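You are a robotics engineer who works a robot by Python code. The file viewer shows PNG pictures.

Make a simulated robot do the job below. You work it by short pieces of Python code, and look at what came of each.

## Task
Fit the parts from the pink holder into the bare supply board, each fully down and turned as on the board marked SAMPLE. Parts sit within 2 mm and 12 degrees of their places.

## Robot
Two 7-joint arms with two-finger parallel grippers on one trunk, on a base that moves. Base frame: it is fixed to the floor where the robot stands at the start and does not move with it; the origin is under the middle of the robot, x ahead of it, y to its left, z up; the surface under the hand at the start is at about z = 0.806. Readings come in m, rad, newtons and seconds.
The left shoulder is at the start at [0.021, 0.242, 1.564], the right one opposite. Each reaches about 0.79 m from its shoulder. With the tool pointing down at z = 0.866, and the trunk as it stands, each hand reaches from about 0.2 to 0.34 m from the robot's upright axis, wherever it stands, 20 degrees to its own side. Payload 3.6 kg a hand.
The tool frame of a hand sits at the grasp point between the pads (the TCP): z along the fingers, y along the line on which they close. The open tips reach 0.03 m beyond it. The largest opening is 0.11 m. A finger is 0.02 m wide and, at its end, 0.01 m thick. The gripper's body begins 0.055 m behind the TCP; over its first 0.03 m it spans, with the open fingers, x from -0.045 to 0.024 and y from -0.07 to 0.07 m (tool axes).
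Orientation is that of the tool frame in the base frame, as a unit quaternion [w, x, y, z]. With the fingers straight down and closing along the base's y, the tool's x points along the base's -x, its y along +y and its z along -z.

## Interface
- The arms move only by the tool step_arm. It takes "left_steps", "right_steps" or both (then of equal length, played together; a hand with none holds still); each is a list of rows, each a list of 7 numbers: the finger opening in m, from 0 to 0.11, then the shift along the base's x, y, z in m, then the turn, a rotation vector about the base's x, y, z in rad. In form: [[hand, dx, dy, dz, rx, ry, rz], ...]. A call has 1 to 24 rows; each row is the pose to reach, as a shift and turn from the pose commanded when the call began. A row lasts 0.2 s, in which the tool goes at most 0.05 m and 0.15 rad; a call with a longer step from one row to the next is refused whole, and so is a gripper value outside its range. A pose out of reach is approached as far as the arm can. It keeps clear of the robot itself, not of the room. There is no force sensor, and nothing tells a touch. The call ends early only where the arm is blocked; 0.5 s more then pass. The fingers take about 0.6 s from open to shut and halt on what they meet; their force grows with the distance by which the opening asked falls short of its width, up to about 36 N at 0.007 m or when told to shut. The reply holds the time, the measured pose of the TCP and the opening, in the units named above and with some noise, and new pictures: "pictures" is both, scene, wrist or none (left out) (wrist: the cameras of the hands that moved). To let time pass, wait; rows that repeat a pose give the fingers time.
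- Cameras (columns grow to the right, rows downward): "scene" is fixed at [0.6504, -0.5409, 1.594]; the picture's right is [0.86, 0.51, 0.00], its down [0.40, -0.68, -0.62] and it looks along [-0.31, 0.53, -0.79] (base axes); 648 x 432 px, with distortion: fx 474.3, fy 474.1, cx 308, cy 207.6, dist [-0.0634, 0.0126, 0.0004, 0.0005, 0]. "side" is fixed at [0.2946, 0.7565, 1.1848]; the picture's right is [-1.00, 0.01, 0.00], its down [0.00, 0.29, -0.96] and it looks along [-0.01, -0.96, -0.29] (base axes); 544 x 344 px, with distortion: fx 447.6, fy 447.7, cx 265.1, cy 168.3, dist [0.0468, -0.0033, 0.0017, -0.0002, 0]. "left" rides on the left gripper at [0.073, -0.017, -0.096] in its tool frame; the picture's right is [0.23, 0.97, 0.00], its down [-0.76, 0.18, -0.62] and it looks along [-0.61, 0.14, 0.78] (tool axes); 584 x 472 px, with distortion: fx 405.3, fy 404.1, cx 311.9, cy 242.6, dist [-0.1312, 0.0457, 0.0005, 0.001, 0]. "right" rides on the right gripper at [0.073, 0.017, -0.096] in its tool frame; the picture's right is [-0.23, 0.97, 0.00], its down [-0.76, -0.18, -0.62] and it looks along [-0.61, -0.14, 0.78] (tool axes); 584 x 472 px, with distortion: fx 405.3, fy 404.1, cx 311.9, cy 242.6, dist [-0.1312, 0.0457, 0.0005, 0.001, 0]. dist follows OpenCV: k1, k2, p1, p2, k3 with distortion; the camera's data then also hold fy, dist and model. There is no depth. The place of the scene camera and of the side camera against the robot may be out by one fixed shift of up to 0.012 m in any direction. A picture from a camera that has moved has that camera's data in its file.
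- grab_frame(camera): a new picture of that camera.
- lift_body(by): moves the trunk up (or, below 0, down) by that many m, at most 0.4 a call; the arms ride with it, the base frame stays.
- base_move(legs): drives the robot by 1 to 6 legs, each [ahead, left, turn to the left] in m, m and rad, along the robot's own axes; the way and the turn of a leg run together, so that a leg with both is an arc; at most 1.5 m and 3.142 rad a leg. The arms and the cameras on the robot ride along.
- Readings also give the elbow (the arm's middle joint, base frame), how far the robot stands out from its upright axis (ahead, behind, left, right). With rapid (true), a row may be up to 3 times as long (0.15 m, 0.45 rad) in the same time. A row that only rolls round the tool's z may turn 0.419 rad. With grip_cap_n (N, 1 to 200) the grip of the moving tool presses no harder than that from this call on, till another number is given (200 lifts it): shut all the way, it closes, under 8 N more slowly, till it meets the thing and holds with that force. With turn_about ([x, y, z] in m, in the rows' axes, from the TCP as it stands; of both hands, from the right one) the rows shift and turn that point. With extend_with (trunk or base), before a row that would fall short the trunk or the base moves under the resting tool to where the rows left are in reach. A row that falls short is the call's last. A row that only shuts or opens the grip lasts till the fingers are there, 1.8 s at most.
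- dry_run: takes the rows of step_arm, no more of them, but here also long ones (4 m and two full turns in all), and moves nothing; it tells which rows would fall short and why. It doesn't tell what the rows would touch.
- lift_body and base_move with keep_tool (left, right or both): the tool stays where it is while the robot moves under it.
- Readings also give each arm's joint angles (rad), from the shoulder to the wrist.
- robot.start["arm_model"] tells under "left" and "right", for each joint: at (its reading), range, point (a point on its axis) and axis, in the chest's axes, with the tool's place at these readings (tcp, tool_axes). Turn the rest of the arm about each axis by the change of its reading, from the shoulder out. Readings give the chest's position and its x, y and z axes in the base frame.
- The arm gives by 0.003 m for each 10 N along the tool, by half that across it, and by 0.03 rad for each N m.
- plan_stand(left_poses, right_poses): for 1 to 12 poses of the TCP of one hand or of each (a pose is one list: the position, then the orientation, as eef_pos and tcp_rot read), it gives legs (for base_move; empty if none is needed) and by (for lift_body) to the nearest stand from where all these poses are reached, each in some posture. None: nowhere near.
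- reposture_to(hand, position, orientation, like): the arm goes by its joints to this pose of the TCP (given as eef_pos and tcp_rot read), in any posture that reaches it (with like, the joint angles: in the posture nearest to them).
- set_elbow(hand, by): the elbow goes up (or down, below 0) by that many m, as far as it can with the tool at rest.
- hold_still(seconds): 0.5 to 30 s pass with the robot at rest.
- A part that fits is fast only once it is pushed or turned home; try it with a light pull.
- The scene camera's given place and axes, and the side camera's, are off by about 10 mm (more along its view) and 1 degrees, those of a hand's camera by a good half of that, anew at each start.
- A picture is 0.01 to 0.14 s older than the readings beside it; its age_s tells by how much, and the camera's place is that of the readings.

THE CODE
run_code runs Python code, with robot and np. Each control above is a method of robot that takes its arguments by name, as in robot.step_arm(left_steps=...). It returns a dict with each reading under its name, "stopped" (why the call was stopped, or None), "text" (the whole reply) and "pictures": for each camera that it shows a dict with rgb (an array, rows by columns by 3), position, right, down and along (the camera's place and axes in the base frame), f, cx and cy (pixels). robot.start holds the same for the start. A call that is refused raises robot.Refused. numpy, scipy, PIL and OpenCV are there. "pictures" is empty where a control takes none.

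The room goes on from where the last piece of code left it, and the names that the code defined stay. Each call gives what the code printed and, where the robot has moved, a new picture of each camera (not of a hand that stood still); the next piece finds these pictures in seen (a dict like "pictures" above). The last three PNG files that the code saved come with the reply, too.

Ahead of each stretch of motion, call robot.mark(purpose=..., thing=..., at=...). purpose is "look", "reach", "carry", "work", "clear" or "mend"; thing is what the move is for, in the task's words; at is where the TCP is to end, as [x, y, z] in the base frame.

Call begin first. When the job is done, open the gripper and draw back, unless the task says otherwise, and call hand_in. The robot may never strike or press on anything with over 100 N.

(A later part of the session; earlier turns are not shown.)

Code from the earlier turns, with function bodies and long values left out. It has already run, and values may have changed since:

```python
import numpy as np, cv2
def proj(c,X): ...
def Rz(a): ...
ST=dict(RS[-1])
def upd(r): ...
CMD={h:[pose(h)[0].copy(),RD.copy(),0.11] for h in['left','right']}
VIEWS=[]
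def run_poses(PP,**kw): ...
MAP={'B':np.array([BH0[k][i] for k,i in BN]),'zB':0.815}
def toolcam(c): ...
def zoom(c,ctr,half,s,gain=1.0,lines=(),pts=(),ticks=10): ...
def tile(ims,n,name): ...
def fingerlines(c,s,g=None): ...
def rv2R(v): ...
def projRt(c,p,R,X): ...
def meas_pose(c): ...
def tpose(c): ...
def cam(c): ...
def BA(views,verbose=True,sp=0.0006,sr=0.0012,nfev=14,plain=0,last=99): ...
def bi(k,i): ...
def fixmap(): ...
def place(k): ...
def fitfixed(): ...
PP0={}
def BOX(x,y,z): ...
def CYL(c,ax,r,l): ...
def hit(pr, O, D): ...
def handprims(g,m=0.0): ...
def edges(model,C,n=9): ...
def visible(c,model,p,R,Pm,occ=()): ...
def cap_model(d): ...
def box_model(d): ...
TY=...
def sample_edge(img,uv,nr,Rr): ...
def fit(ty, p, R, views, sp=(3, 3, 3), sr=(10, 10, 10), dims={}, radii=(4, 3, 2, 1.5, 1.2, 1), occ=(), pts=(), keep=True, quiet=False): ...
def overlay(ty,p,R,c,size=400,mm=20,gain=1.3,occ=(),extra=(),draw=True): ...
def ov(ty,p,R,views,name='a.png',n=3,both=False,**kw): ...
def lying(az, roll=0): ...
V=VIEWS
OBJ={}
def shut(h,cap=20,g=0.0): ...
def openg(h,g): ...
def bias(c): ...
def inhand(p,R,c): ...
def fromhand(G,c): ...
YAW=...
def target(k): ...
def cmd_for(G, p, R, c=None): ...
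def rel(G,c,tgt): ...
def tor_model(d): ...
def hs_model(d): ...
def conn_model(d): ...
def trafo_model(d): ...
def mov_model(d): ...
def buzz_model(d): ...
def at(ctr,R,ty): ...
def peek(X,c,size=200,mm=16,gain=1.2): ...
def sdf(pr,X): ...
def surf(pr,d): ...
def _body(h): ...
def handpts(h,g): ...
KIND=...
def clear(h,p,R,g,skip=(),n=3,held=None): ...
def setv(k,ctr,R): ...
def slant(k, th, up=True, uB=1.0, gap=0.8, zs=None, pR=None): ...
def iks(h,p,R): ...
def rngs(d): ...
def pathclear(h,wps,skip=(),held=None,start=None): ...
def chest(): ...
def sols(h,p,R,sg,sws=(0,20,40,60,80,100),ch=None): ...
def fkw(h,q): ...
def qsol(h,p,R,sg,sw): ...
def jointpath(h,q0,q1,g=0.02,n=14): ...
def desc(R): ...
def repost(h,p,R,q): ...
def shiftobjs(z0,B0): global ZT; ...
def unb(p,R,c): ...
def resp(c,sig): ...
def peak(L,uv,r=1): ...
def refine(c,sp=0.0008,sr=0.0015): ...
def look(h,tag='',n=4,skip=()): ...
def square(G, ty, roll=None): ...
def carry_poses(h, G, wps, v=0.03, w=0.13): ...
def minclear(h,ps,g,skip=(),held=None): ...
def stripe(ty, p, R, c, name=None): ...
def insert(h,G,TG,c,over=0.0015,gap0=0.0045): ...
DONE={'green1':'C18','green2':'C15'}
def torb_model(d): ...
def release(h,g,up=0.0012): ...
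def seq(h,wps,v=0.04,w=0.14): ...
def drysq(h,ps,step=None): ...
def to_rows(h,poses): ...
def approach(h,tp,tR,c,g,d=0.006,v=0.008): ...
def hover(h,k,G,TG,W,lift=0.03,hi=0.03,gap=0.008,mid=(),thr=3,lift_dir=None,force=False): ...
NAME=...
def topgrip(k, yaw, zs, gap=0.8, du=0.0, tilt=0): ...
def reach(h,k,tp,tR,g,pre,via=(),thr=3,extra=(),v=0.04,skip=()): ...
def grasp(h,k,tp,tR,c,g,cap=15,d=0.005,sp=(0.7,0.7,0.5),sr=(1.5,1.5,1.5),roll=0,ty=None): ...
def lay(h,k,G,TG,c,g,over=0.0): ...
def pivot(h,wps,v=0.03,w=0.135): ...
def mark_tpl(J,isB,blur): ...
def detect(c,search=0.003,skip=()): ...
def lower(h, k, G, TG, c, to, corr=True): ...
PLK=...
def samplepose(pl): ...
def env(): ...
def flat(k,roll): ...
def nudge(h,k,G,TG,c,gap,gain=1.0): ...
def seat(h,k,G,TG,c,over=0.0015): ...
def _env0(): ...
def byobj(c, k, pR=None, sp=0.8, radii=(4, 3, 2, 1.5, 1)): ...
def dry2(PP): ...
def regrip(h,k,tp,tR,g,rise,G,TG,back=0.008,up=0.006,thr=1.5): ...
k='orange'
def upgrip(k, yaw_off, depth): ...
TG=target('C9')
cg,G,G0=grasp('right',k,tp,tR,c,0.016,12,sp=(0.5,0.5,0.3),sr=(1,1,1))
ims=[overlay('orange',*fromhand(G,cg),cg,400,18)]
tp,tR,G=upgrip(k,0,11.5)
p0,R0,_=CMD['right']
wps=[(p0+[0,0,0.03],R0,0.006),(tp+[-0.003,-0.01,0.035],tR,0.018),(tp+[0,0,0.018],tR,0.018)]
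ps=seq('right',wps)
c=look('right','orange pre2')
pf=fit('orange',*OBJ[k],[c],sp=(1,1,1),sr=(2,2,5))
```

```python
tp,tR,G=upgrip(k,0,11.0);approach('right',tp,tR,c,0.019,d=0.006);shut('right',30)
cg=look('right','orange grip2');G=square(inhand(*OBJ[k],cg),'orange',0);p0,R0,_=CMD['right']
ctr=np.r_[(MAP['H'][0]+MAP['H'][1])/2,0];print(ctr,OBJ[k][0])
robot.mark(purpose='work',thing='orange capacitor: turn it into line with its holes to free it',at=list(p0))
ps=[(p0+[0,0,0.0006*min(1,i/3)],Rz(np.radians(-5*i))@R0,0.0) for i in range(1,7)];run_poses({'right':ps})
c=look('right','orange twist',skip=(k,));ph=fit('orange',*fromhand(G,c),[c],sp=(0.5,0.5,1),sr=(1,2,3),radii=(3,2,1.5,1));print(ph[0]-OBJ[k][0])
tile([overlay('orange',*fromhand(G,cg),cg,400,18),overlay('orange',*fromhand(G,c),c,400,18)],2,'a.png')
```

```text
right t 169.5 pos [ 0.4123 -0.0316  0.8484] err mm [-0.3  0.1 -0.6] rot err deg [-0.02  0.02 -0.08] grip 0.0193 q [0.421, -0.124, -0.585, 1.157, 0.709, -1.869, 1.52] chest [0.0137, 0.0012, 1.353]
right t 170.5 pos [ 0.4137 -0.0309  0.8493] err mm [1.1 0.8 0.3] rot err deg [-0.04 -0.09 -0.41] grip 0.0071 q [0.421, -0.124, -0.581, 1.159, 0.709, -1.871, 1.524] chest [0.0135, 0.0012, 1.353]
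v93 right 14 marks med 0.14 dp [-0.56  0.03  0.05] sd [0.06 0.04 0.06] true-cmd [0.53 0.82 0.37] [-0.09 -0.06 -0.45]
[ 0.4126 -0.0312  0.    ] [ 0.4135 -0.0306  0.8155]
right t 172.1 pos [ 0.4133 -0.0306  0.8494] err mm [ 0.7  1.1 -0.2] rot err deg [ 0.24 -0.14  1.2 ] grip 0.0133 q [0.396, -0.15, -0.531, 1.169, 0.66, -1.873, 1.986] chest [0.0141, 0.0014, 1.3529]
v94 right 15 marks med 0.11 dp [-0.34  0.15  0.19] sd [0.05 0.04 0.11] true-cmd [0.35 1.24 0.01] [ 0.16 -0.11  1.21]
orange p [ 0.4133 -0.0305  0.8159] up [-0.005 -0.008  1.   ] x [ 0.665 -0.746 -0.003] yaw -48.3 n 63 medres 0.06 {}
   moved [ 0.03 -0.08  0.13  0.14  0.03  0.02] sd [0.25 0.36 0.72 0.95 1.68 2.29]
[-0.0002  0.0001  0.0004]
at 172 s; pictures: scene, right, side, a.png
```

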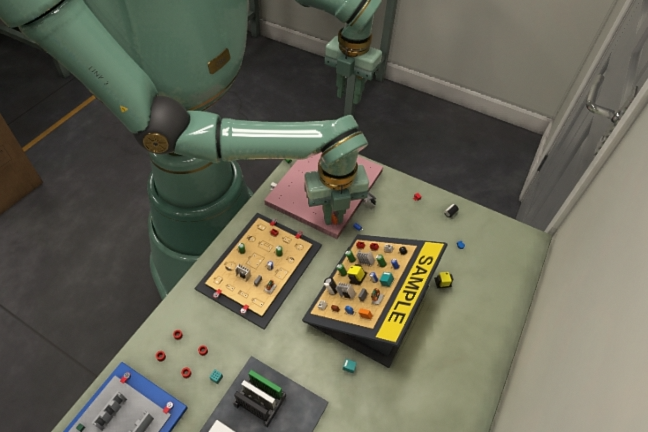

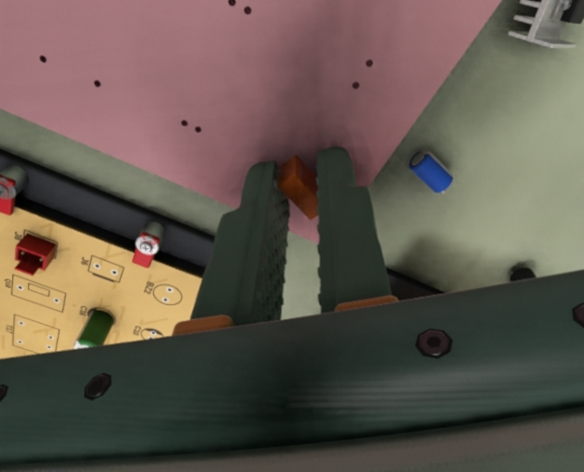

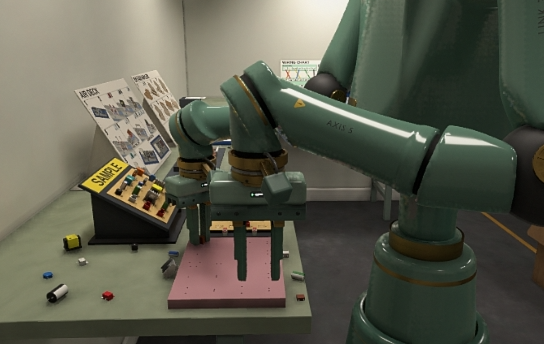

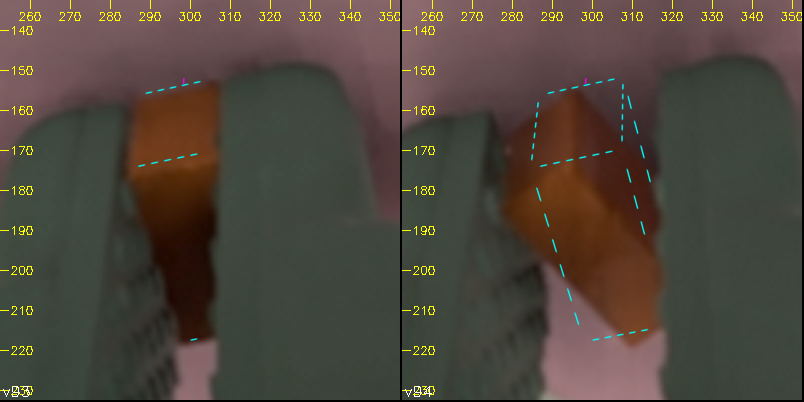

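```python
run_poses({'right':[(p0,Rz(np.radians(a))@R0,0.0) for a in(-24,-17,-10,-4,-2)]},grip_cap_n=200)
R0=CMD['right'][1];c0=look('right','orange flat',skip=(k,));G=square(inhand(*OBJ[k],c0),'orange',0);ims=[overlay('orange',*fromhand(G,c0),c0,400,18)]
robot.mark(purpose='work',thing='orange capacitor: pull it out of the holder',at=list(p0+[0,0,0.008]))
run_poses({'right':[(p0+[0,0,z],R0,0.0) for z in(0.002,0.004,0.006,0.008)]})
c=look('right','orange pull',skip=(k,));print((tpose(c)[0]-tpose(c0)[0])*1e3);ims.append(overlay('orange',*fromhand(G,c),c,400,18));tile(ims,2,'a.png')
```

```text
right t 173.4 pos [ 0.4133 -0.0309  0.8493] err mm [0.7 0.8 0.3] rot err deg [ 0.41 -0.17  0.19] grip 0.0069 q [0.433, -0.096, -0.625, 1.168, 0.754, -1.864, 1.576] chest [0.0142, 0.0008, 1.3527]
v95 right 14 marks med 0.14 dp [-0.65  0.02  0.12] sd [0.06 0.04 0.06] true-cmd [0.04 0.81 0.44] [ 0.27 -0.13 -0.07]
right t 174.3 pos [ 0.4133 -0.031   0.8494] err mm [ 0.7  0.7 -7.6] rot err deg [ 0.21 -0.02  0.19] grip 0.0068 q [0.426, -0.096, -0.621, 1.18, 0.757, -1.874, 1.58] chest [0.0177, 0.0005, 1.3516]
v96 right 13 marks med 0.14 dp [-0.55  0.07  0.1 ] sd [0.06 0.04 0.06] true-cmd [ 0.14  0.76 -7.48] [0.26 0.01 0.08]
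[ 0.1032 -0.0449  0.0793]
at 174 s; pictures: scene, right, side, a.png
```

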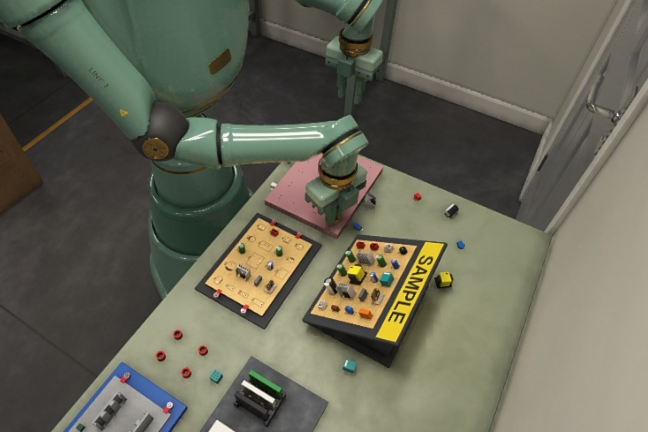

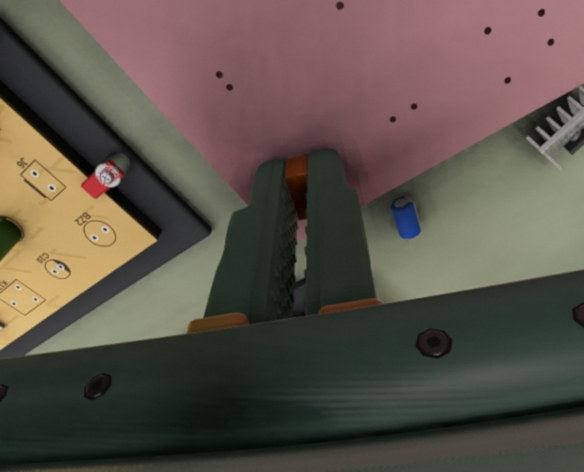

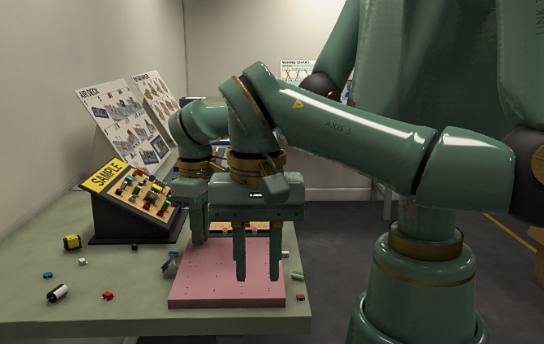

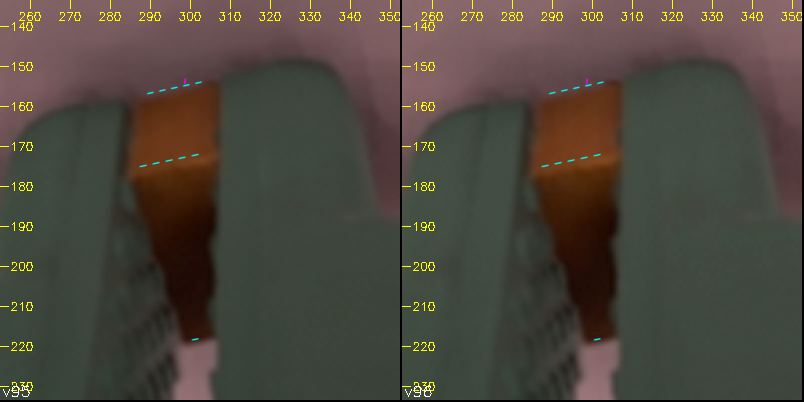

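```python
run_poses({'right':[(p0+[0,0,z],R0,0.0) for z in(0.010,0.012)]})
c1=look('right','orange pull',skip=(k,));print((tpose(c1)[0]-tpose(c0)[0])*1e3)
upd(robot.hold_still(seconds=4));c=look('right','orange pull',skip=(k,));print((tpose(c)[0]-tpose(c0)[0])*1e3,ST['right_grip_width'])
tile([overlay('orange',*fromhand(G,x),x,400,18) for x in(c0,c1,c)],3,'a.png')
```

```text
right t 175.0 pos [ 0.4133 -0.0311  0.8497] err mm [  0.7   0.6 -11.3] rot err deg [ 0.32 -0.04  0.19] grip 0.0069 q [0.424, -0.094, -0.62, 1.187, 0.756, -1.876, 1.581] chest [0.0185, 0.0009, 1.353]
v97 right 14 marks med 0.14 dp [-0.61 -0.02  0.03] sd [0.06 0.04 0.06] true-cmd [  0.09   0.57 -11.25] [ 0.35 -0.01  0.02]
[ 0.0475 -0.2374  0.3078]
v98 right 13 marks med 0.16 dp [0.71 0.2  0.  ] sd [0.06 0.04 0.06] true-cmd [ 0.1   0.29 -9.98] [ 0.3  -0.02  0.02]
[ 0.0612 -0.5152  1.5808] 0.0069
at 179 s; pictures: scene, side, a.png
```

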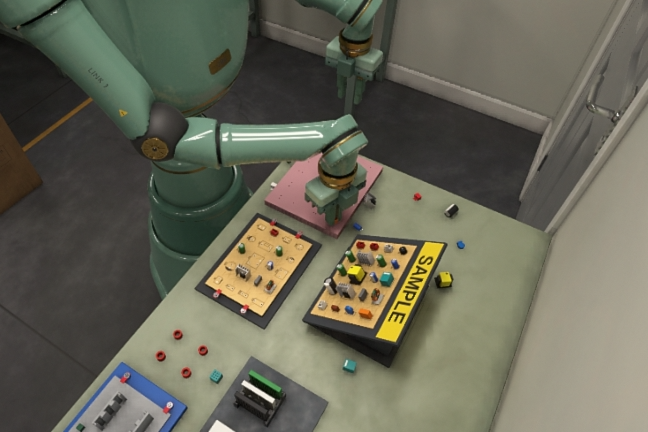

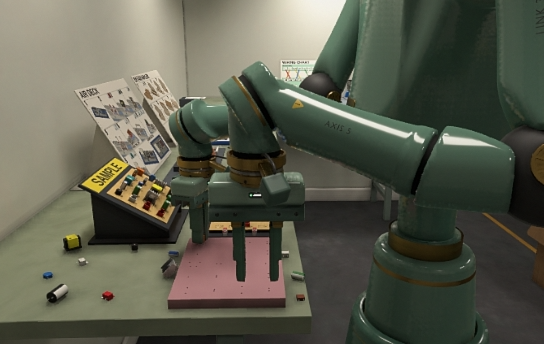

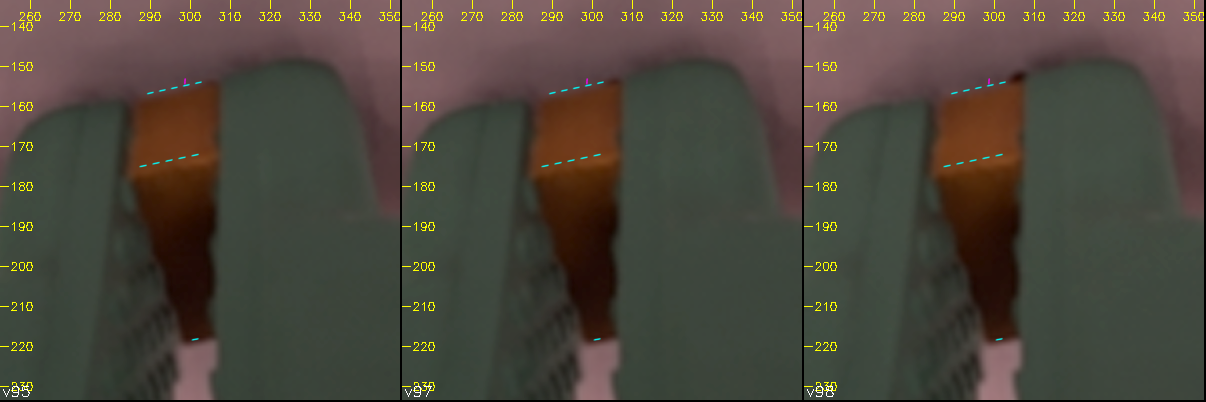

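```python
import inspect
r=upd(robot.hold_still(seconds=4.0))
c=look('right','orange pull',skip=('orange',))
print((tpose(c)[0]-tpose(c0)[0])*1e3)
print({k:v for k,v in ST.items() if 'right' in k} if isinstance(ST,dict) else ST)
```

```text
v99 right 13 marks med 0.12 dp [0.48 0.9  0.9 ] sd [0.07 0.05 0.06] true-cmd [-0.02  0.39 -0.68] [ 0.08 -0.08 -0.12]
[-0.0626 -0.4154 10.8814]
{'right_eef_pos': [0.4121, -0.0322, 0.8594], 'right_tcp_rot': [-0.001, 0.187, 0.982, 0.004], 'right_grip_width': 0.0068, 'right_joint angles': [0.426, -0.103, -0.606, 1.208, 0.768, -1.925, 1.6], 'right_elbow': [0.1726, -0.1936, 1.073], "right joints allow a turn about the tool's z of": [0.349, -4.887]}
at 183 s; pictures: scene, right, side
```

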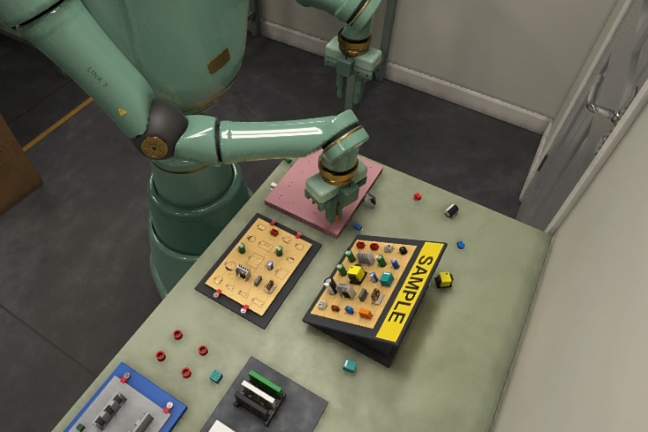

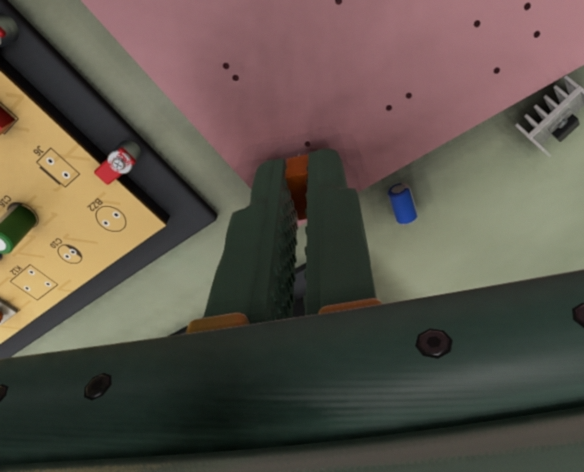

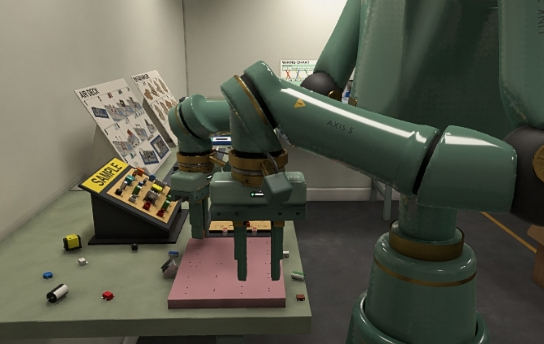

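```python
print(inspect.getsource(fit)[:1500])
k='orange'
pg=fit(KIND[k],*fromhand(G,c),[c],sp=(0.7,0.7,0.7),sr=(1.5,1.5,1.5),radii=(3,2,1.5,1))
print(np.round(inhand(*pg,c)[0]*1e3,2), np.round(G[0]*1e3,2))
ov(KIND[k],*pg,[c],both=True,size=600,mm=16)
print(TY['orange']['d'],TY['orange']['leads'], place('C9'))
```

```text
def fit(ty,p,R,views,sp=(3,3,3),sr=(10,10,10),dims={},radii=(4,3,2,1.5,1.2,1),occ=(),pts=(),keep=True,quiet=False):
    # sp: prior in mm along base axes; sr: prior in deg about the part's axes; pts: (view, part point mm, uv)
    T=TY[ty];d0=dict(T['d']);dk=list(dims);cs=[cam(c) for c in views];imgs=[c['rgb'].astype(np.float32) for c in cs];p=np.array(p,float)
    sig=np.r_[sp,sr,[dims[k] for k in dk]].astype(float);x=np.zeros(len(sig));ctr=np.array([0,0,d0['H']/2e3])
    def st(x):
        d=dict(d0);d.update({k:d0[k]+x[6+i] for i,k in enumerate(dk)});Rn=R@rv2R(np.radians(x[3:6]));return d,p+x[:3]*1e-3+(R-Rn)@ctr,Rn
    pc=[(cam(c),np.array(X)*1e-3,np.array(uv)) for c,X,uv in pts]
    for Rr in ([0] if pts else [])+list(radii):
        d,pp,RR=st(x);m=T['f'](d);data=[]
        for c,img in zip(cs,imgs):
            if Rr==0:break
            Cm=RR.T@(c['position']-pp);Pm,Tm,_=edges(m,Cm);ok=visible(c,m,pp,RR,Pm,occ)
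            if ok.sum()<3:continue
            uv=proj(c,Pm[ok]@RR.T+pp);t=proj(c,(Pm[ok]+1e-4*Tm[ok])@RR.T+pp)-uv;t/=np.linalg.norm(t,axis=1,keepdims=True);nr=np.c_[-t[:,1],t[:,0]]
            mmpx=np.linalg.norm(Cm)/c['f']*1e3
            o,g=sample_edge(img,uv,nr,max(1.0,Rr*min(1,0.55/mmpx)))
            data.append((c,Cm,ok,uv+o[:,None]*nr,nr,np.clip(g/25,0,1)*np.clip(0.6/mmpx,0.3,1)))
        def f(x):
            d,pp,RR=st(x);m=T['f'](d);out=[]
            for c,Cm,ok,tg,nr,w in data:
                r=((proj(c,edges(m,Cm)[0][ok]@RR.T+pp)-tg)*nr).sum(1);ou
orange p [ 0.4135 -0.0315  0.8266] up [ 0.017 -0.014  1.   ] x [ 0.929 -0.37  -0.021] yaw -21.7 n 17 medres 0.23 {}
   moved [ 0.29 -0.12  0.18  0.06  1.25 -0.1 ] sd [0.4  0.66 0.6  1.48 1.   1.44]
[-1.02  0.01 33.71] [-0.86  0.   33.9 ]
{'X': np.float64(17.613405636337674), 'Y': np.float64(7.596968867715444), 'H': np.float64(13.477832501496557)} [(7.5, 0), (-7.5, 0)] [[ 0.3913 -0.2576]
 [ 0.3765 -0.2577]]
at 183 s; pictures: a.png
```

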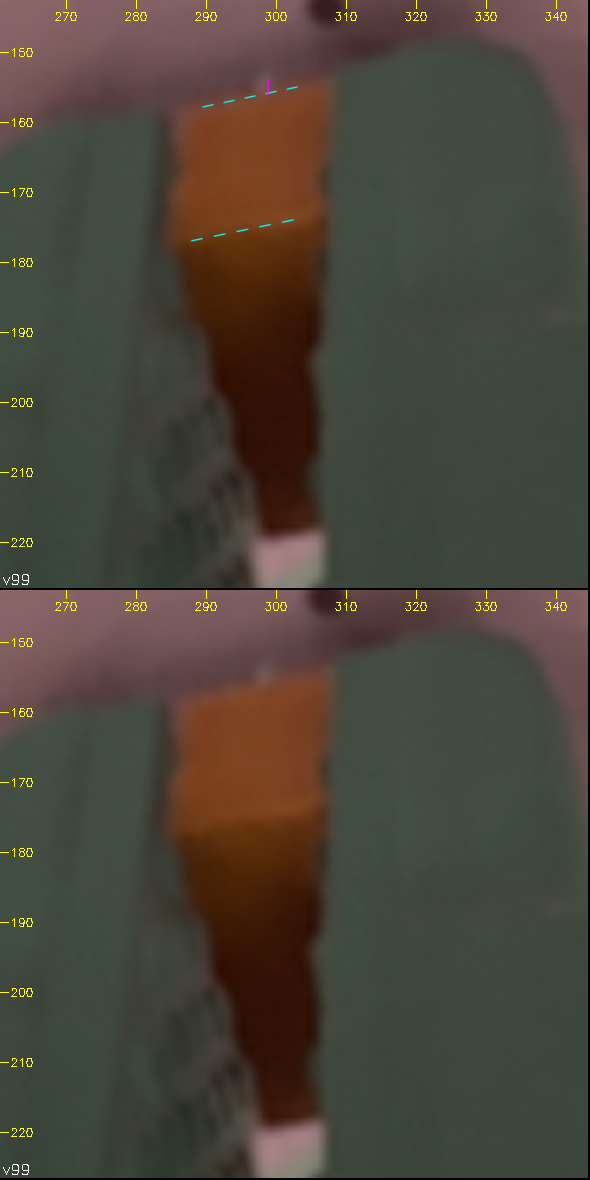

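```python
G=square(inhand(*pg,c),KIND[k],0)
print(G[0]*1e3)
c=hover('right',k,G,TG,0.0076,lift=0.022,hi=0.034,gap=0.0062)
if c is not None:
    rel(G,c,TG);print(ST['right_grip_width'])
    ov(KIND[k],*fromhand(G,c),[c],both=True,size=500,mm=20)
```

```text
[-1.0248  0.     33.7118]
9 lean az 180 tilt 1 cam az -180 [(6.2, 'part:board', '9/9'), (7.3, 'f:clamps', '9/9'), (9.7, 'f:board', '9/9'), (11.9, 'f:toroid', '9/9')]
dry: every row is in reach
right t 185.2 pos [ 0.3819 -0.2581  0.8542] err mm [-0.4 -0.5  1.7] rot err deg [ 0.   -0.01 -0.  ] grip 0.0068 q [0.206, 0.417, -0.424, 1.588, 1.047, -1.892, 1.0] chest [0.0148, 0.0001, 1.3521]
v100 right 6 marks med 0.13 dp [1.64 0.05 0.15] sd [0.07 0.07 0.14] true-cmd [ 1.27 -0.41  1.82] [-0.02 -0.02 -0.05]
  part-target mm [ 1.29 -0.43  8.02] deg [-0. -0. -0.]
0.0068
at 185 s; pictures: scene, right, side, a.png
```

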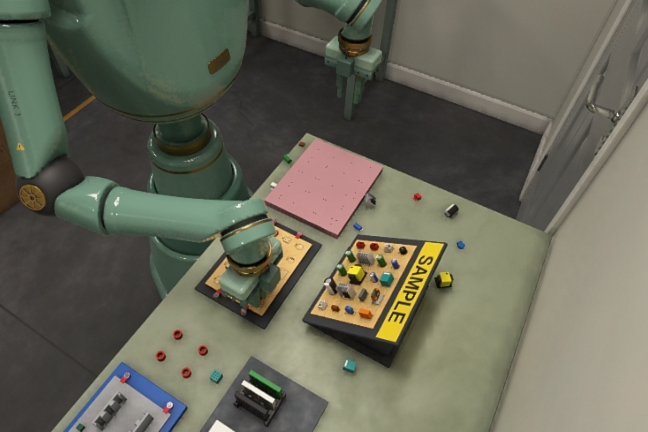

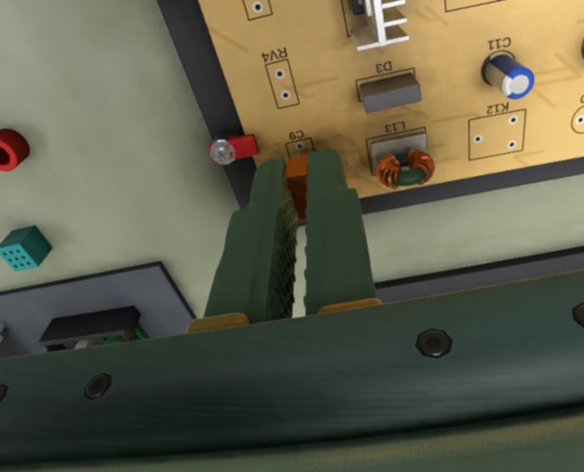

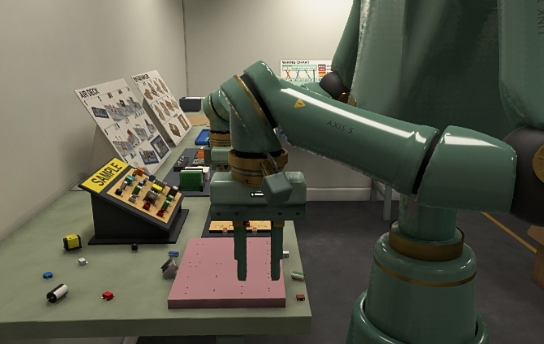

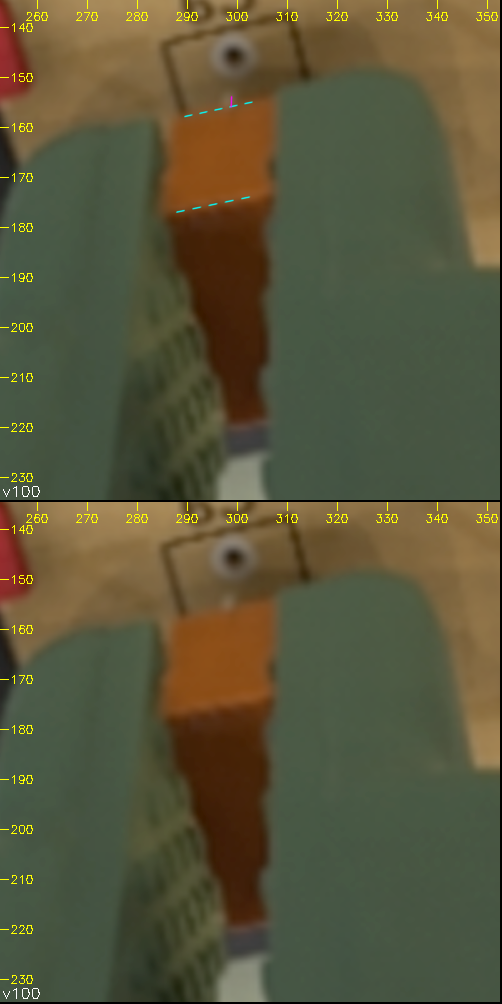

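```python
c,ok=seat('right',k,G,TG,c);print(ok)
ov(KIND[k],*fromhand(G,c),[c],both=True,size=500,mm=20)
```

```text
right t 185.7 pos [ 0.3813 -0.2568  0.8517] err mm [0.2 0.5 1.6] rot err deg [-0.11 -0.01 -0.12] grip 0.0068 q [0.201, 0.417, -0.428, 1.585, 1.037, -1.878, 0.997] chest [0.0145, -0.0001, 1.3521]
v101 right 6 marks med 0.06 dp [ 0.17 -0.86 -0.4 ] sd [0.07 0.07 0.14] true-cmd [ 0.35 -0.41  1.19] [-0.12 -0.01 -0.15]
  part-target mm [-0.8  -0.1   4.97] deg [-0.1 -0.  -0.2]
right t 186.2 pos [ 0.3814 -0.2568  0.8512] err mm [-0.4  0.4  0.5] rot err deg [-0.11 -0.01 -0.12] grip 0.0068 q [0.201, 0.417, -0.428, 1.583, 1.035, -1.876, 0.995] chest [0.0145, 0.0, 1.3521]
v102 right 6 marks med 0.05 dp [ 0.2  -0.85 -0.4 ] sd [0.07 0.07 0.14] true-cmd [-0.24 -0.48  0.07] [-0.12 -0.01 -0.16]
  part-target mm [-0.67 -0.08  4.48] deg [-0.1 -0.  -0.2]
right t 187.0 pos [ 0.3823 -0.2572  0.8534] err mm [-0.1 -0.1  1.5] rot err deg [-0.11 -0.01 -0.12] grip 0.0068 q [0.206, 0.415, -0.428, 1.583, 1.038, -1.881, 0.997] chest [0.0145, 0.0, 1.3521]
v103 right 7 marks med 0.12 dp [ 0.51  0.16 -1.33] sd [0.07 0.07 0.13] true-cmd [0.38 0.06 0.21] [-0.16 -0.02 -0.15]
  part-target mm [0.55 0.51 5.74] deg [-0.2 -0.  -0.1]
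right t 187.6 pos [ 0.3808 -0.2577  0.8518] err mm [-1.1 -0.2  0.1] rot err deg [ 0.   -0.01 -0.11] grip 0.0068 q [0.202, 0.415, -0.428, 1.587, 1.037, -1.881, 0.998] chest [0.0145, 0.0, 1.3521]
v104 right 6 marks med 0.13 dp [ 1.13  0.96 -0.17] sd [0.07 0.07 0.14] true-cmd [-0.01  0.81 -0.08] [-0.02 -0.02 -0.15]
  part-target mm [-0.33  0.88  5.31] deg [-0.  -0.  -0.1]
right t 188.4 pos [ 0.3822 -0.2579  0.8508] err mm [ 0.3 -0.4  2.2] rot err deg [-0.11 -0.01 -0.12] grip 0.0068 q [0.202, 0.415, -0.429, 1.58, 1.033, -1.873, 0.993] chest [0.0151, 0.0007, 1.3518]
v105 right 6 marks med 0.07 dp [-0.7   0.59 -0.56] sd [0.07 0.07 0.14] true-cmd [-0.44  0.24  1.63] [-0.12 -0.01 -0.16]
  part-target mm [-0.77  0.26  3.91] deg [-0.1 -0.  -0.2]
NOT ENTERED
right t 189.0 pos [ 0.3818 -0.2569  0.852 ] err mm [-0.5  0.8 -0.4] rot err deg [ 0.   -0.01 -0.11] grip 0.0068 q [0.202, 0.415, -0.428, 1.587, 1.038, -1.881, 0.998] chest [0.0155, 0.0006, 1.3516]
v106 right 6 marks med 0.11 dp [-0.   -0.44 -0.17] sd [0.07 0.07 0.14] true-cmd [-0.53  0.33 -0.58] [-0.03 -0.01 -0.13]
  part-target mm [-0.47  0.27  5.5 ] deg [-0.  -0.  -0.1]
right t 189.8 pos [ 0.3822 -0.2595  0.853 ] err mm [-0.5 -1.6  0.5] rot err deg [ 0.   -0.01 -0.11] grip 0.0068 q [0.204, 0.417, -0.426, 1.583, 1.038, -1.881, 0.997] chest [0.015, 0.0001, 1.3526]
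v107 right 6 marks med 0.07 dp [ 0.62  1.53 -1.09] sd [0.07 0.07 0.14] true-cmd [ 0.07 -0.05 -0.6 ] [-0.01 -0.01 -0.15]
  part-target mm [ 0.56 -0.34  5.58] deg [-0.  -0.  -0.2]
right t 190.3 pos [ 0.3821 -0.2593  0.853 ] err mm [-0.1 -1.7  0.5] rot err deg [ 0.   -0.01 -0.11] grip 0.0068 q [0.204, 0.415, -0.428, 1.583, 1.038, -1.881, 0.997] chest [0.0149, 0.0001, 1.3526]
v108 right 6 marks med 0.11 dp [ 0.62  1.51 -1.06] sd [0.07 0.07 0.14] true-cmd [ 0.47 -0.17 -0.58] [-0.02 -0.01 -0.14]
  part-target mm [ 0.45 -0.16  5.62] deg [-0.  -0.  -0.1]
right t 191.0 pos [ 0.3823 -0.2578  0.8538] err mm [ 0.5 -0.3  1.3] rot err deg [ 0.   -0.01 -0.11] grip 0.0068 q [0.204, 0.415, -0.428, 1.588, 1.04, -1.885, 1.002] chest [0.015, 0.0001, 1.3526]
v109 right 7 marks med 0.11 dp [ 0.28  0.79 -1.04] sd [0.07 0.07 0.14] true-cmd [0.74 0.46 0.26] [-0.04 -0.01 -0.14]
  part-target mm [0.32 0.6  6.44] deg [-0.  -0.  -0.1]
right t 191.9 pos [ 0.3824 -0.2591  0.8505] err mm [ 0.8 -1.1 -1.2] rot err deg [ 0.   -0.01 -0.11] grip 0.0068 q [0.204, 0.417, -0.428, 1.58, 1.037, -1.876, 0.993] chest [0.015, -0.0, 1.3526]
v110 right 6 marks med 0.13 dp [0.12 0.79 0.26] sd [0.07 0.07 0.14] true-cmd [ 0.96 -0.3  -0.91] [-0.02 -0.01 -0.15]
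  part-target mm [ 0.25 -0.69  4.43] deg [-0.  -0.  -0.2]
right t 192.6 pos [ 0.3816 -0.2577  0.8511] err mm [0.  0.3 1.7] rot err deg [ 0.   -0.01 -0.11] grip 0.0068 q [0.202, 0.415, -0.428, 1.58, 1.033, -1.873, 0.993] chest [0.0146, 0.0002, 1.3527]
v111 right 6 marks med 0.06 dp [ 0.26 -0.11 -0.95] sd [0.07 0.07 0.14] true-cmd [0.3  0.2  0.71] [-0.02 -0.01 -0.15]
  part-target mm [-0.4  -0.19  3.82] deg [-0.  -0.  -0.1]
NOT ENTERED
right t 193.3 pos [ 0.3803 -0.2567  0.8513] err mm [-1.5  1.2 -1.9] rot err deg [ 0.   -0.01 -0.11] grip 0.0068 q [0.202, 0.417, -0.426, 1.59, 1.04, -1.887, 1.004] chest [0.015, 0.0001, 1.3526]
v112 right 6 marks med 0.13 dp [ 1.69 -0.39  1.66] sd [0.07 0.07 0.14] true-cmd [ 0.23  0.83 -0.28] [-0.02 -0.02 -0.14]
  part-target mm [-0.27  0.54  6.63] deg [-0.  -0.  -0.1]
right t 194.0 pos [ 0.3824 -0.2586  0.8524] err mm [ 0.4 -0.2  0.2] rot err deg [ 0.   -0.01 -0.11] grip 0.0068 q [0.202, 0.415, -0.428, 1.587, 1.038, -1.883, 1.0] chest [0.0149, 0.0001, 1.3526]
v113 right 6 marks med 0.10 dp [-0.37  1.53 -0.17] sd [0.07 0.07 0.14] true-cmd [0.03 1.34 0.02] [-0.01 -0.01 -0.14]
  part-target mm [-0.23  0.56  5.91] deg [-0.  -0.  -0.1]
right t 194.6 pos [ 0.3819 -0.2584  0.8509] err mm [-0.3  0.5 -1. ] rot err deg [ 0.   -0.01 -0.11] grip 0.0068 q [0.204, 0.415, -0.428, 1.583, 1.038, -1.881, 0.997] chest [0.015, 0.0001, 1.3526]
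v114 right 6 marks med 0.08 dp [0.91 0.63 0.84] sd [0.07 0.07 0.14] true-cmd [ 0.6   1.14 -0.16] [ 0.01 -0.01 -0.14]
  part-target mm [ 0.55 -0.13  5.42] deg [ 0.  -0.  -0.1]
right t 195.1 pos [ 0.3819 -0.2586  0.8524] err mm [0.2 0.2 0.3] rot err deg [ 0.   -0.01 -0.11] grip 0.0068 q [0.202, 0.417, -0.426, 1.583, 1.038, -1.878, 0.995] chest [0.015, 0.0001, 1.3526]
v115 right 6 marks med 0.09 dp [ 0.4   0.3  -0.85] sd [0.07 0.07 0.14] true-cmd [ 0.59  0.49 -0.54] [-0.02 -0.01 -0.15]
  part-target mm [ 0.04 -0.67  5.22] deg [-0.  -0.  -0.1]
right t 195.6 pos [ 0.3821 -0.2587  0.8521] err mm [ 0.4 -0.5 -0.4] rot err deg [ 0.   -0.01 -0.11] grip 0.0068 q [0.202, 0.417, -0.426, 1.585, 1.04, -1.881, 0.997] chest [0.0149, 0.0001, 1.3526]
v116 right 6 marks med 0.09 dp [0.33 0.34 0.04] sd [0.07 0.07 0.14] true-cmd [ 0.75 -0.17 -0.33] [-0.01 -0.01 -0.14]
  part-target mm [ 0.16 -0.73  5.81] deg [-0.  -0.  -0.1]
right t 196.5 pos [ 0.3816 -0.2575  0.8498] err mm [-0.1  0.7  0.9] rot err deg [-0.11 -0.01 -0.12] grip 0.0068 q [0.204, 0.414, -0.431, 1.574, 1.03, -1.868, 0.991] chest [0.015, 0.0001, 1.3526]
v117 right 6 marks med 0.07 dp [ 0.56  0.46 -0.84] sd [0.07 0.06 0.13] true-cmd [0.47 1.15 0.1 ] [-0.12 -0.01 -0.17]
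  part-target mm [-0.11  0.53  2.63] deg [-0.1 -0.  -0.2]
right t 197.5 pos [ 0.3823 -0.2578  0.8469] err mm [0.5 0.9 2.2] rot err deg [-0.11 -0.01 -0.  ] grip 0.0068 q [0.202, 0.414, -0.433, 1.564, 1.021, -1.85, 0.979] chest [0.0147, 0.0003, 1.3527]
v118 right 6 marks med 0.17 dp [-0.12 -0.01 -1.05] sd [0.06 0.06 0.14] true-cmd [0.4  0.9  1.13] [-0.11 -0.02 -0.15]
  part-target mm [-0.07 -0.24 -0.47] deg [-0.1 -0.  -0.2]
True
at 198 s; pictures: scene, right, side, a.png
```

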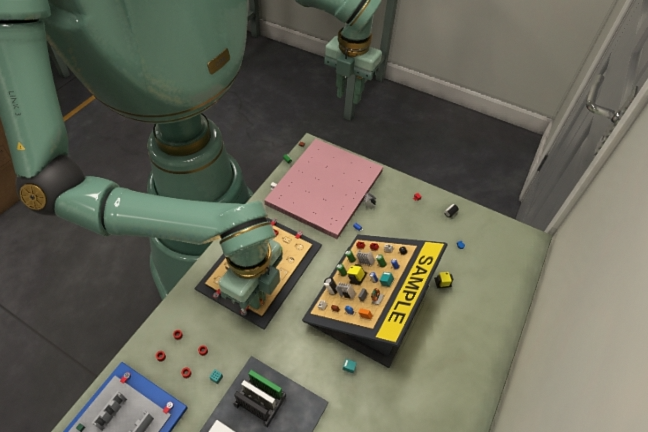

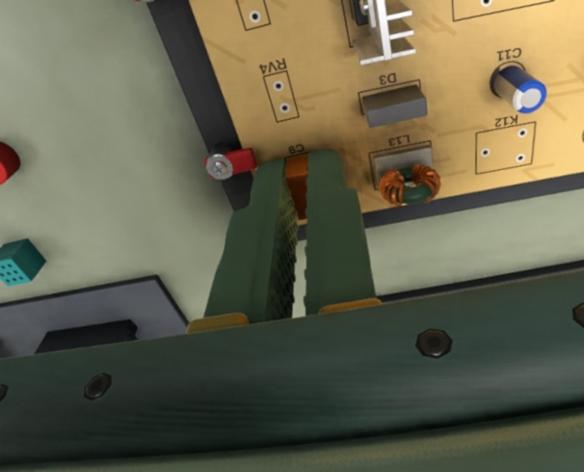

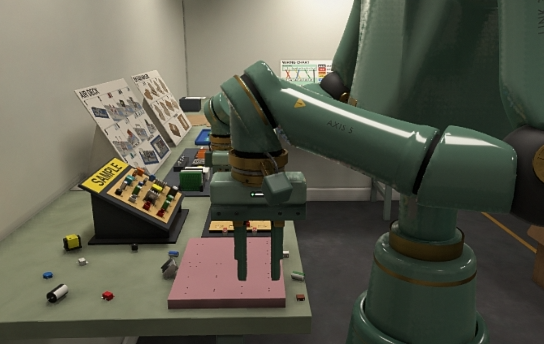

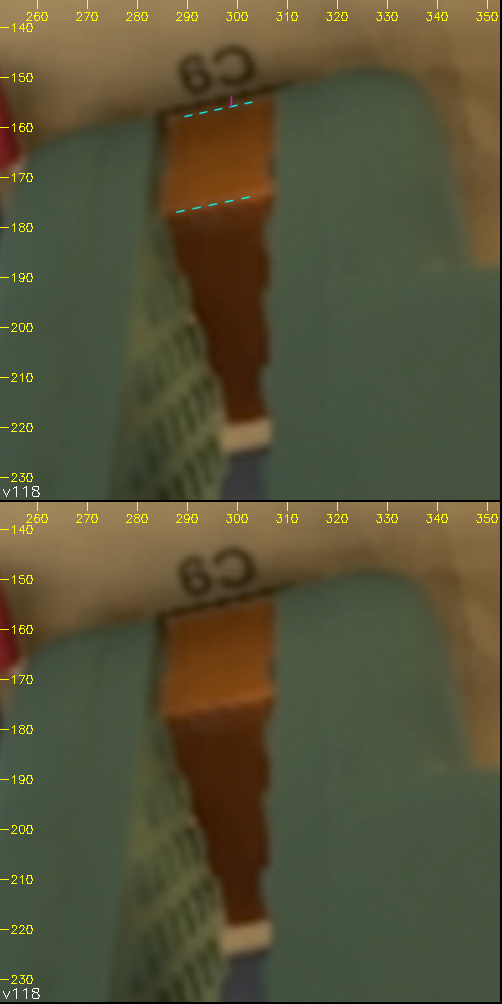

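```python
DONE['orange']='C9' if isinstance(list(DONE.values())[0],str) else list(DONE.values())[0]
print(DONE)
OBJ['orange']=TG
```

```text
{'green1': 'C18', 'green2': 'C15', 'toroid': 'L13', 'bridge': 'D3', 'hs1': 'Q19', 'rconn1': 'J8', 'blue2': 'C11', 'orange': 'C9'}
at 198 s; pictures: none, as the robot has not moved
```

```python
for t,T in TY.items():
    print(t,{a:round(float(b),2) for a,b in T['d'].items()},T['leads']);
    print('    ',[(pr[0],)+tuple(np.round(np.array(x,float)*1e3,1).tolist() if not isinstance(x,str) else x for x in pr[1:3]) for pr in T['f'](T['d'])][:4])
print(KIND);print(NAME);print(YAW);print(PLK if 'PLK' in globals() else None)
for k_,(p,R) in OBJ.items(): print(k_,np.round(p,4),'up',np.round(R[:,2],2),'x',np.round(R[:,0],2))
print(len(VIEWS),len(V))
for k_ in ('blue1','hs2'):
    X=OBJ[k_][0];L=[]
    for c_ in V:
        cc=cam(c_);d=X-cc['position']
        if d@cc['along']<0.03: continue
        uv=proj(cc,X)[0];H,W=cc['rgb'].shape[:2]
        if 5<uv[0]<W-5 and 5<uv[1]<H*0.66 and np.linalg.norm(d)<0.3:L.append((c_['i'],round(float(np.linalg.norm(d)),2)))
    print(k_,L)
```

```text
green {'D': 12.3, 'H': 19.73, 'sa': 42.33, 'tr': 0.62} [(2.5, 0), (-2.5, 0)]
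     [('cyl', [0.0, 0.0, 9.9], 2000.0), ('arc', [0.0, 0.0, 19.7], 2000.0), ('line', [-4657.2, 4242.7, 0.0], [-4657.2, 4242.7, 19730.2]), ('line', [-4657.2, -4242.7, 0.0], [-4657.2, -4242.7, 19730.2])]
blue {'D': 8.94, 'H': 15.42, 'sa': 46.0, 'tr': 0.65} [(2.5, 0), (-2.5, 0)]
     [('cyl', [0.0, 0.0, 7.7], 2000.0), ('arc', [0.0, 0.0, 15.4], 2000.0), ('line', [-3210.9, 3325.0, 0.0], [-3210.9, 3325.0, 15421.0]), ('line', [-3210.9, -3325.0, 0.0], [-3210.9, -3325.0, 15421.0])]
big {'D': 17.5, 'H': 29.0, 'sa': 40.0, 'tr': 0.68} [(3.75, 0), (-3.75, 0)]
     [('cyl', [0.0, 0.0, 14.5], 2000.0), ('arc', [0.0, 0.0, 29.0], 2000.0), ('line', [-6817.8, 5720.8, 0.0], [-6817.8, 5720.8, 29000.0]), ('line', [-6817.8, -5720.8, 0.0], [-6817.8, -5720.8, 29000.0])]
orange {'X': 17.61, 'Y': 7.6, 'H': 13.48} [(7.5, 0), (-7.5, 0)]
     [('box', [0.0, 0.0, 6.7], [8.8, 3.8, 6.7])]
bridge {'X': 5.39, 'Y': 17.58, 'H': 12.7} [(0, 6), (0, -6)]
     [('box', [0.0, 0.0, 6.4], [2.7, 8.8, 6.4])]
brown {'X': 12.0, 'Y': 6.0, 'H': 10.0} [(3.75, 0), (-3.75, 0)]
     [('box', [0.0, 0.0, 5.0], [6.0, 3.0, 5.0])]
relay {'X': 15.0, 'Y': 19.0, 'H': 15.0} [(5, 6.2), (-5, 6.2), (0, -6.8)]
     [('box', [0.0, 0.0, 7.5], [7.5, 9.5, 7.5])]
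toroid {'X': 13.5, 'Y': 19.52, 'B': 2.76, 'H': 21.06, 'R': 9.51, 'T': 7.4} [(0, 7), (0, -7)]
     [('box', [0.0, 0.0, 1.4], [6.8, 9.8, 1.4]), ('cyl', [0.0, 0.0, 11.5], 0.0)]
hs {'X': 23.69, 'Y': 13.61, 'H': 23.88, 't': 1.2, 'p': 0.74, 'q0': 0.43, 'q1': 11.68} [(9, 0), (-9, 0)]
     [('box', [-11.2, 0.0, 11.9], [0.6, 6.8, 11.9]), ('box', [11.2, 0.0, 11.9], [0.6, 6.8, 11.9]), ('box', [0.0, -0.0, 11.9], [11.8, 0.8, 11.9]), ('box', [0.0, 3.0, 6.1], [5.0, 2.3, 5.6])]
conn {'X': 13.02, 'Y': 8.6, 'B': 9.33, 'H': 13.93, 'W': 7.53, 't': 1.0} [(4, 0), (-4, 0)]
     [('box', [0.0, 0.0, 4.7], [6.5, 4.3, 4.7]), ('box', [0.0, -3.8, 11.6], [3.8, 0.5, 2.3])]
trafo {'X': 21.5, 'Y': 28.0, 'B': 3.0, 'H': 24.0, 'x': 21.0, 'y': 18.0, 'cx': 12.0, 'cy': 27.0, 'ch': 22.0} [(-8, 9), (-8, -9), (8, 5), (8, -5)]
     [('box', [0.0, 0.0, 1.5], [10.8, 14.0, 1.5]), ('box', [0.0, 0.0, 13.5], [10.5, 9.0, 10.5]), ('box', [0.0, 0.0, 12.5], [6.0, 13.5, 9.5])]
mov {'D': 15.0, 'H': 15.0, 'T': 6.0} [(3.75, 0), (-3.75, 0)]
     [('cyl', [0.0, 0.0, 7.5], 1000.0)]
buzz {'D': 12.0, 'H': 9.5} [(0, 3.8), (0, -3.8)]
     [('cyl', [0.0, 0.0, 4.8], 2000.0)]
torb {'X': 13.5, 'Y': 19.52, 'B': 2.76, 'H': 20.0, 'R': 9.8, 'T': 7.0} [(0, 7), (0, -7)]
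     [('box', [0.0, 0.0, 1.4], [6.8, 9.8, 1.4])]
{'green1': 'green', 'green2': 'green', 'green3': 'green', 'blue1': 'blue', 'blue2': 'blue', 'bigcap': 'big', 'orange': 'orange', 'bridge': 'bridge', 'brown': 'brown', 'relay': 'relay', 'toroid': 'toroid', 'hs1': 'hs', 'hs2': 'hs', 'rconn1': 'conn', 'rconn2': 'conn', 'wconn1': 'conn', 'wconn2': 'conn', 'trafo': 'trafo', 'mov': 'mov', 'buzz': 'buzz'}
{'green1': 'green capacitor', 'green2': 'green capacitor', 'green3': 'green capacitor', 'blue1': 'blue capacitor', 'blue2': 'blue capacitor', 'bigcap': 'large black capacitor', 'orange': 'orange box capacitor', 'bridge': 'grey rectifier', 'brown': 'brown fuse', 'relay': 'teal relay', 'toroid': 'ring coil', 'hs1': 'heat sink with transistor', 'hs2': 'heat sink with transistor', 'rconn1': 'red connector', 'rconn2': 'red connector', 'wconn1': 'white connector', 'wconn2': 'white connector', 'trafo': 'yellow transformer', 'mov': 'blue disc varistor', 'buzz': 'black buzzer'}
{'C14': 0, 'C15': 0, 'C18': 0, 'C20': 90, 'C11': 90, 'C10': -90, 'J7': 0, 'J8': 0, 'J6': 0, 'J5': 90, 'Q16': 0, 'Q19': 180, 'T17': 0, 'K12': 0, 'BZ': 0, 'D3': 0, 'L13': 0, 'C9': 0, 'RV': 0, 'F1': 0}
{'C14': 'green', 'C15': 'green', 'C18': 'green', 'C20': 'big', 'C11': 'blue', 'C10': 'blue', 'J7': 'conn', 'J8': 'conn', 'J6': 'conn', 'J5': 'conn', 'Q16': 'hs', 'Q19': 'hs', 'T17': 'trafo', 'K12': 'relay', 'BZ': 'buzz', 'D3': 'bridge', 'L13': 'toroid', 'C9': 'orange', 'RV': 'mov', 'F1': 'brown'}
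green2 [ 0.2959 -0.183   0.8126] up [0. 0. 1.] x [1. 0. 0.]
green1 [ 0.3607 -0.1509  0.8126] up [0. 0. 1.] x [1. 0. 0.]
bridge [ 0.3609 -0.2238  0.8126] up [0. 0. 1.] x [-1.  0.  0.]
toroid [ 0.3871 -0.2222  0.8127] up [-0.04 -0.01  1.  ] x [-1.   -0.02 -0.04]
hs1 [ 0.3299 -0.2258  0.8126] up [0. 0. 1.] x [-1.  0.  0.]
blue2 [ 0.3628 -0.1859  0.8126] up [0. 0. 1.] x [0. 1. 0.]
blue1 [ 0.4667 -0.0119  0.805 ] up [-0.97  0.26  0.  ] x [0.26 0.97 0.  ]
orange [ 0.3839 -0.2576  0.8126] up [0. 0. 1.] x [1. 0. 0.]
rconn1 [ 0.3267 -0.116   0.8126] up [0. 0. 1.] x [1. 0. 0.]
trafo [ 0.655  -0.043   0.8047] up [0. 0. 1.] x [ 0.64 -0.77  0.  ]
mov [0.6504 0.064  0.8035] up [ 0.71 -0.71  0.  ] x [-0.71 -0.71  0.  ]
wconn1 [0.6201 0.0214 0.8061] up [-0.71 -0.71  0.  ] x [-0.71  0.71  0.  ]
bigcap [0.6145 0.1397 0.8095] up [-0.34 -0.94  0.  ] x [-0.47  0.17 -0.87]
rconn2 [0.5378 0.1341 0.8049] up [-0.71 -0.71  0.  ] x [-0.71  0.71  0.  ]
buzz [ 0.5361 -0.0332  0.8039] up [0. 0. 1.] x [1. 0. 0.]
relay [ 0.5775 -0.2771  0.8052] up [0. 0. 1.] x [0. 1. 0.]
hs2 [0.461  0.0593 0.8037] up [-0.71  0.    0.71] x [ 0. -1.  0.]
wconn2 [0.2531 0.0016 0.8044] up [ 0. -1.  0.] x [-1. -0.  0.]
green3 [0.2453 0.0735 0.8054] up [-0.87  0.5   0.  ] x [0.5  0.87 0.  ]
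brown [0.2379 0.143  0.8028] up [ 0. -1.  0.] x [-1. -0.  0.]
119 119
blue1 [(6, 0.29), (16, 0.28), (67, 0.3), (68, 0.3), (89, 0.19), (90, 0.18), (92, 0.19), (93, 0.18), (94, 0.17), (95, 0.18), (96, 0.18), (97, 0.18), (98, 0.18), (99, 0.19)]
hs2 [(6, 0.27), (89, 0.2), (90, 0.19), (92, 0.19), (93, 0.18), (94, 0.17), (95, 0.18), (96, 0.18), (97, 0.18), (98, 0.18), (99, 0.19)]
at 198 s; pictures: none, as the robot has not moved
```

```python
vs=[V[i] for i in (89,90,92,93,99,6)]
p,R=fit('blue',*OBJ['blue1'],vs[:5],sp=(2,2,1),sr=(6,6,0.1))
ov('blue',p,R,vs,name='a.png',n=3,size=400,mm=16)
pb=(p,R)
ov('hs',*OBJ['hs2'],[V[i] for i in (89,90,99,6,1,0)],name='b.png',n=3,size=500,mm=26,draw=False)
```

```text
blue p [ 0.4652 -0.0115  0.8066] up [-0.973  0.226 -0.045] x [ 0.226  0.974 -0.001] yaw 76.9 n 573 medres 0.20 {}
   moved [-1.57  0.16  1.16 -2.58 -1.92  0.  ] sd [0.34 0.08 0.48 0.56 0.39 0.1 ]
at 198 s; pictures: a.png, b.png
```

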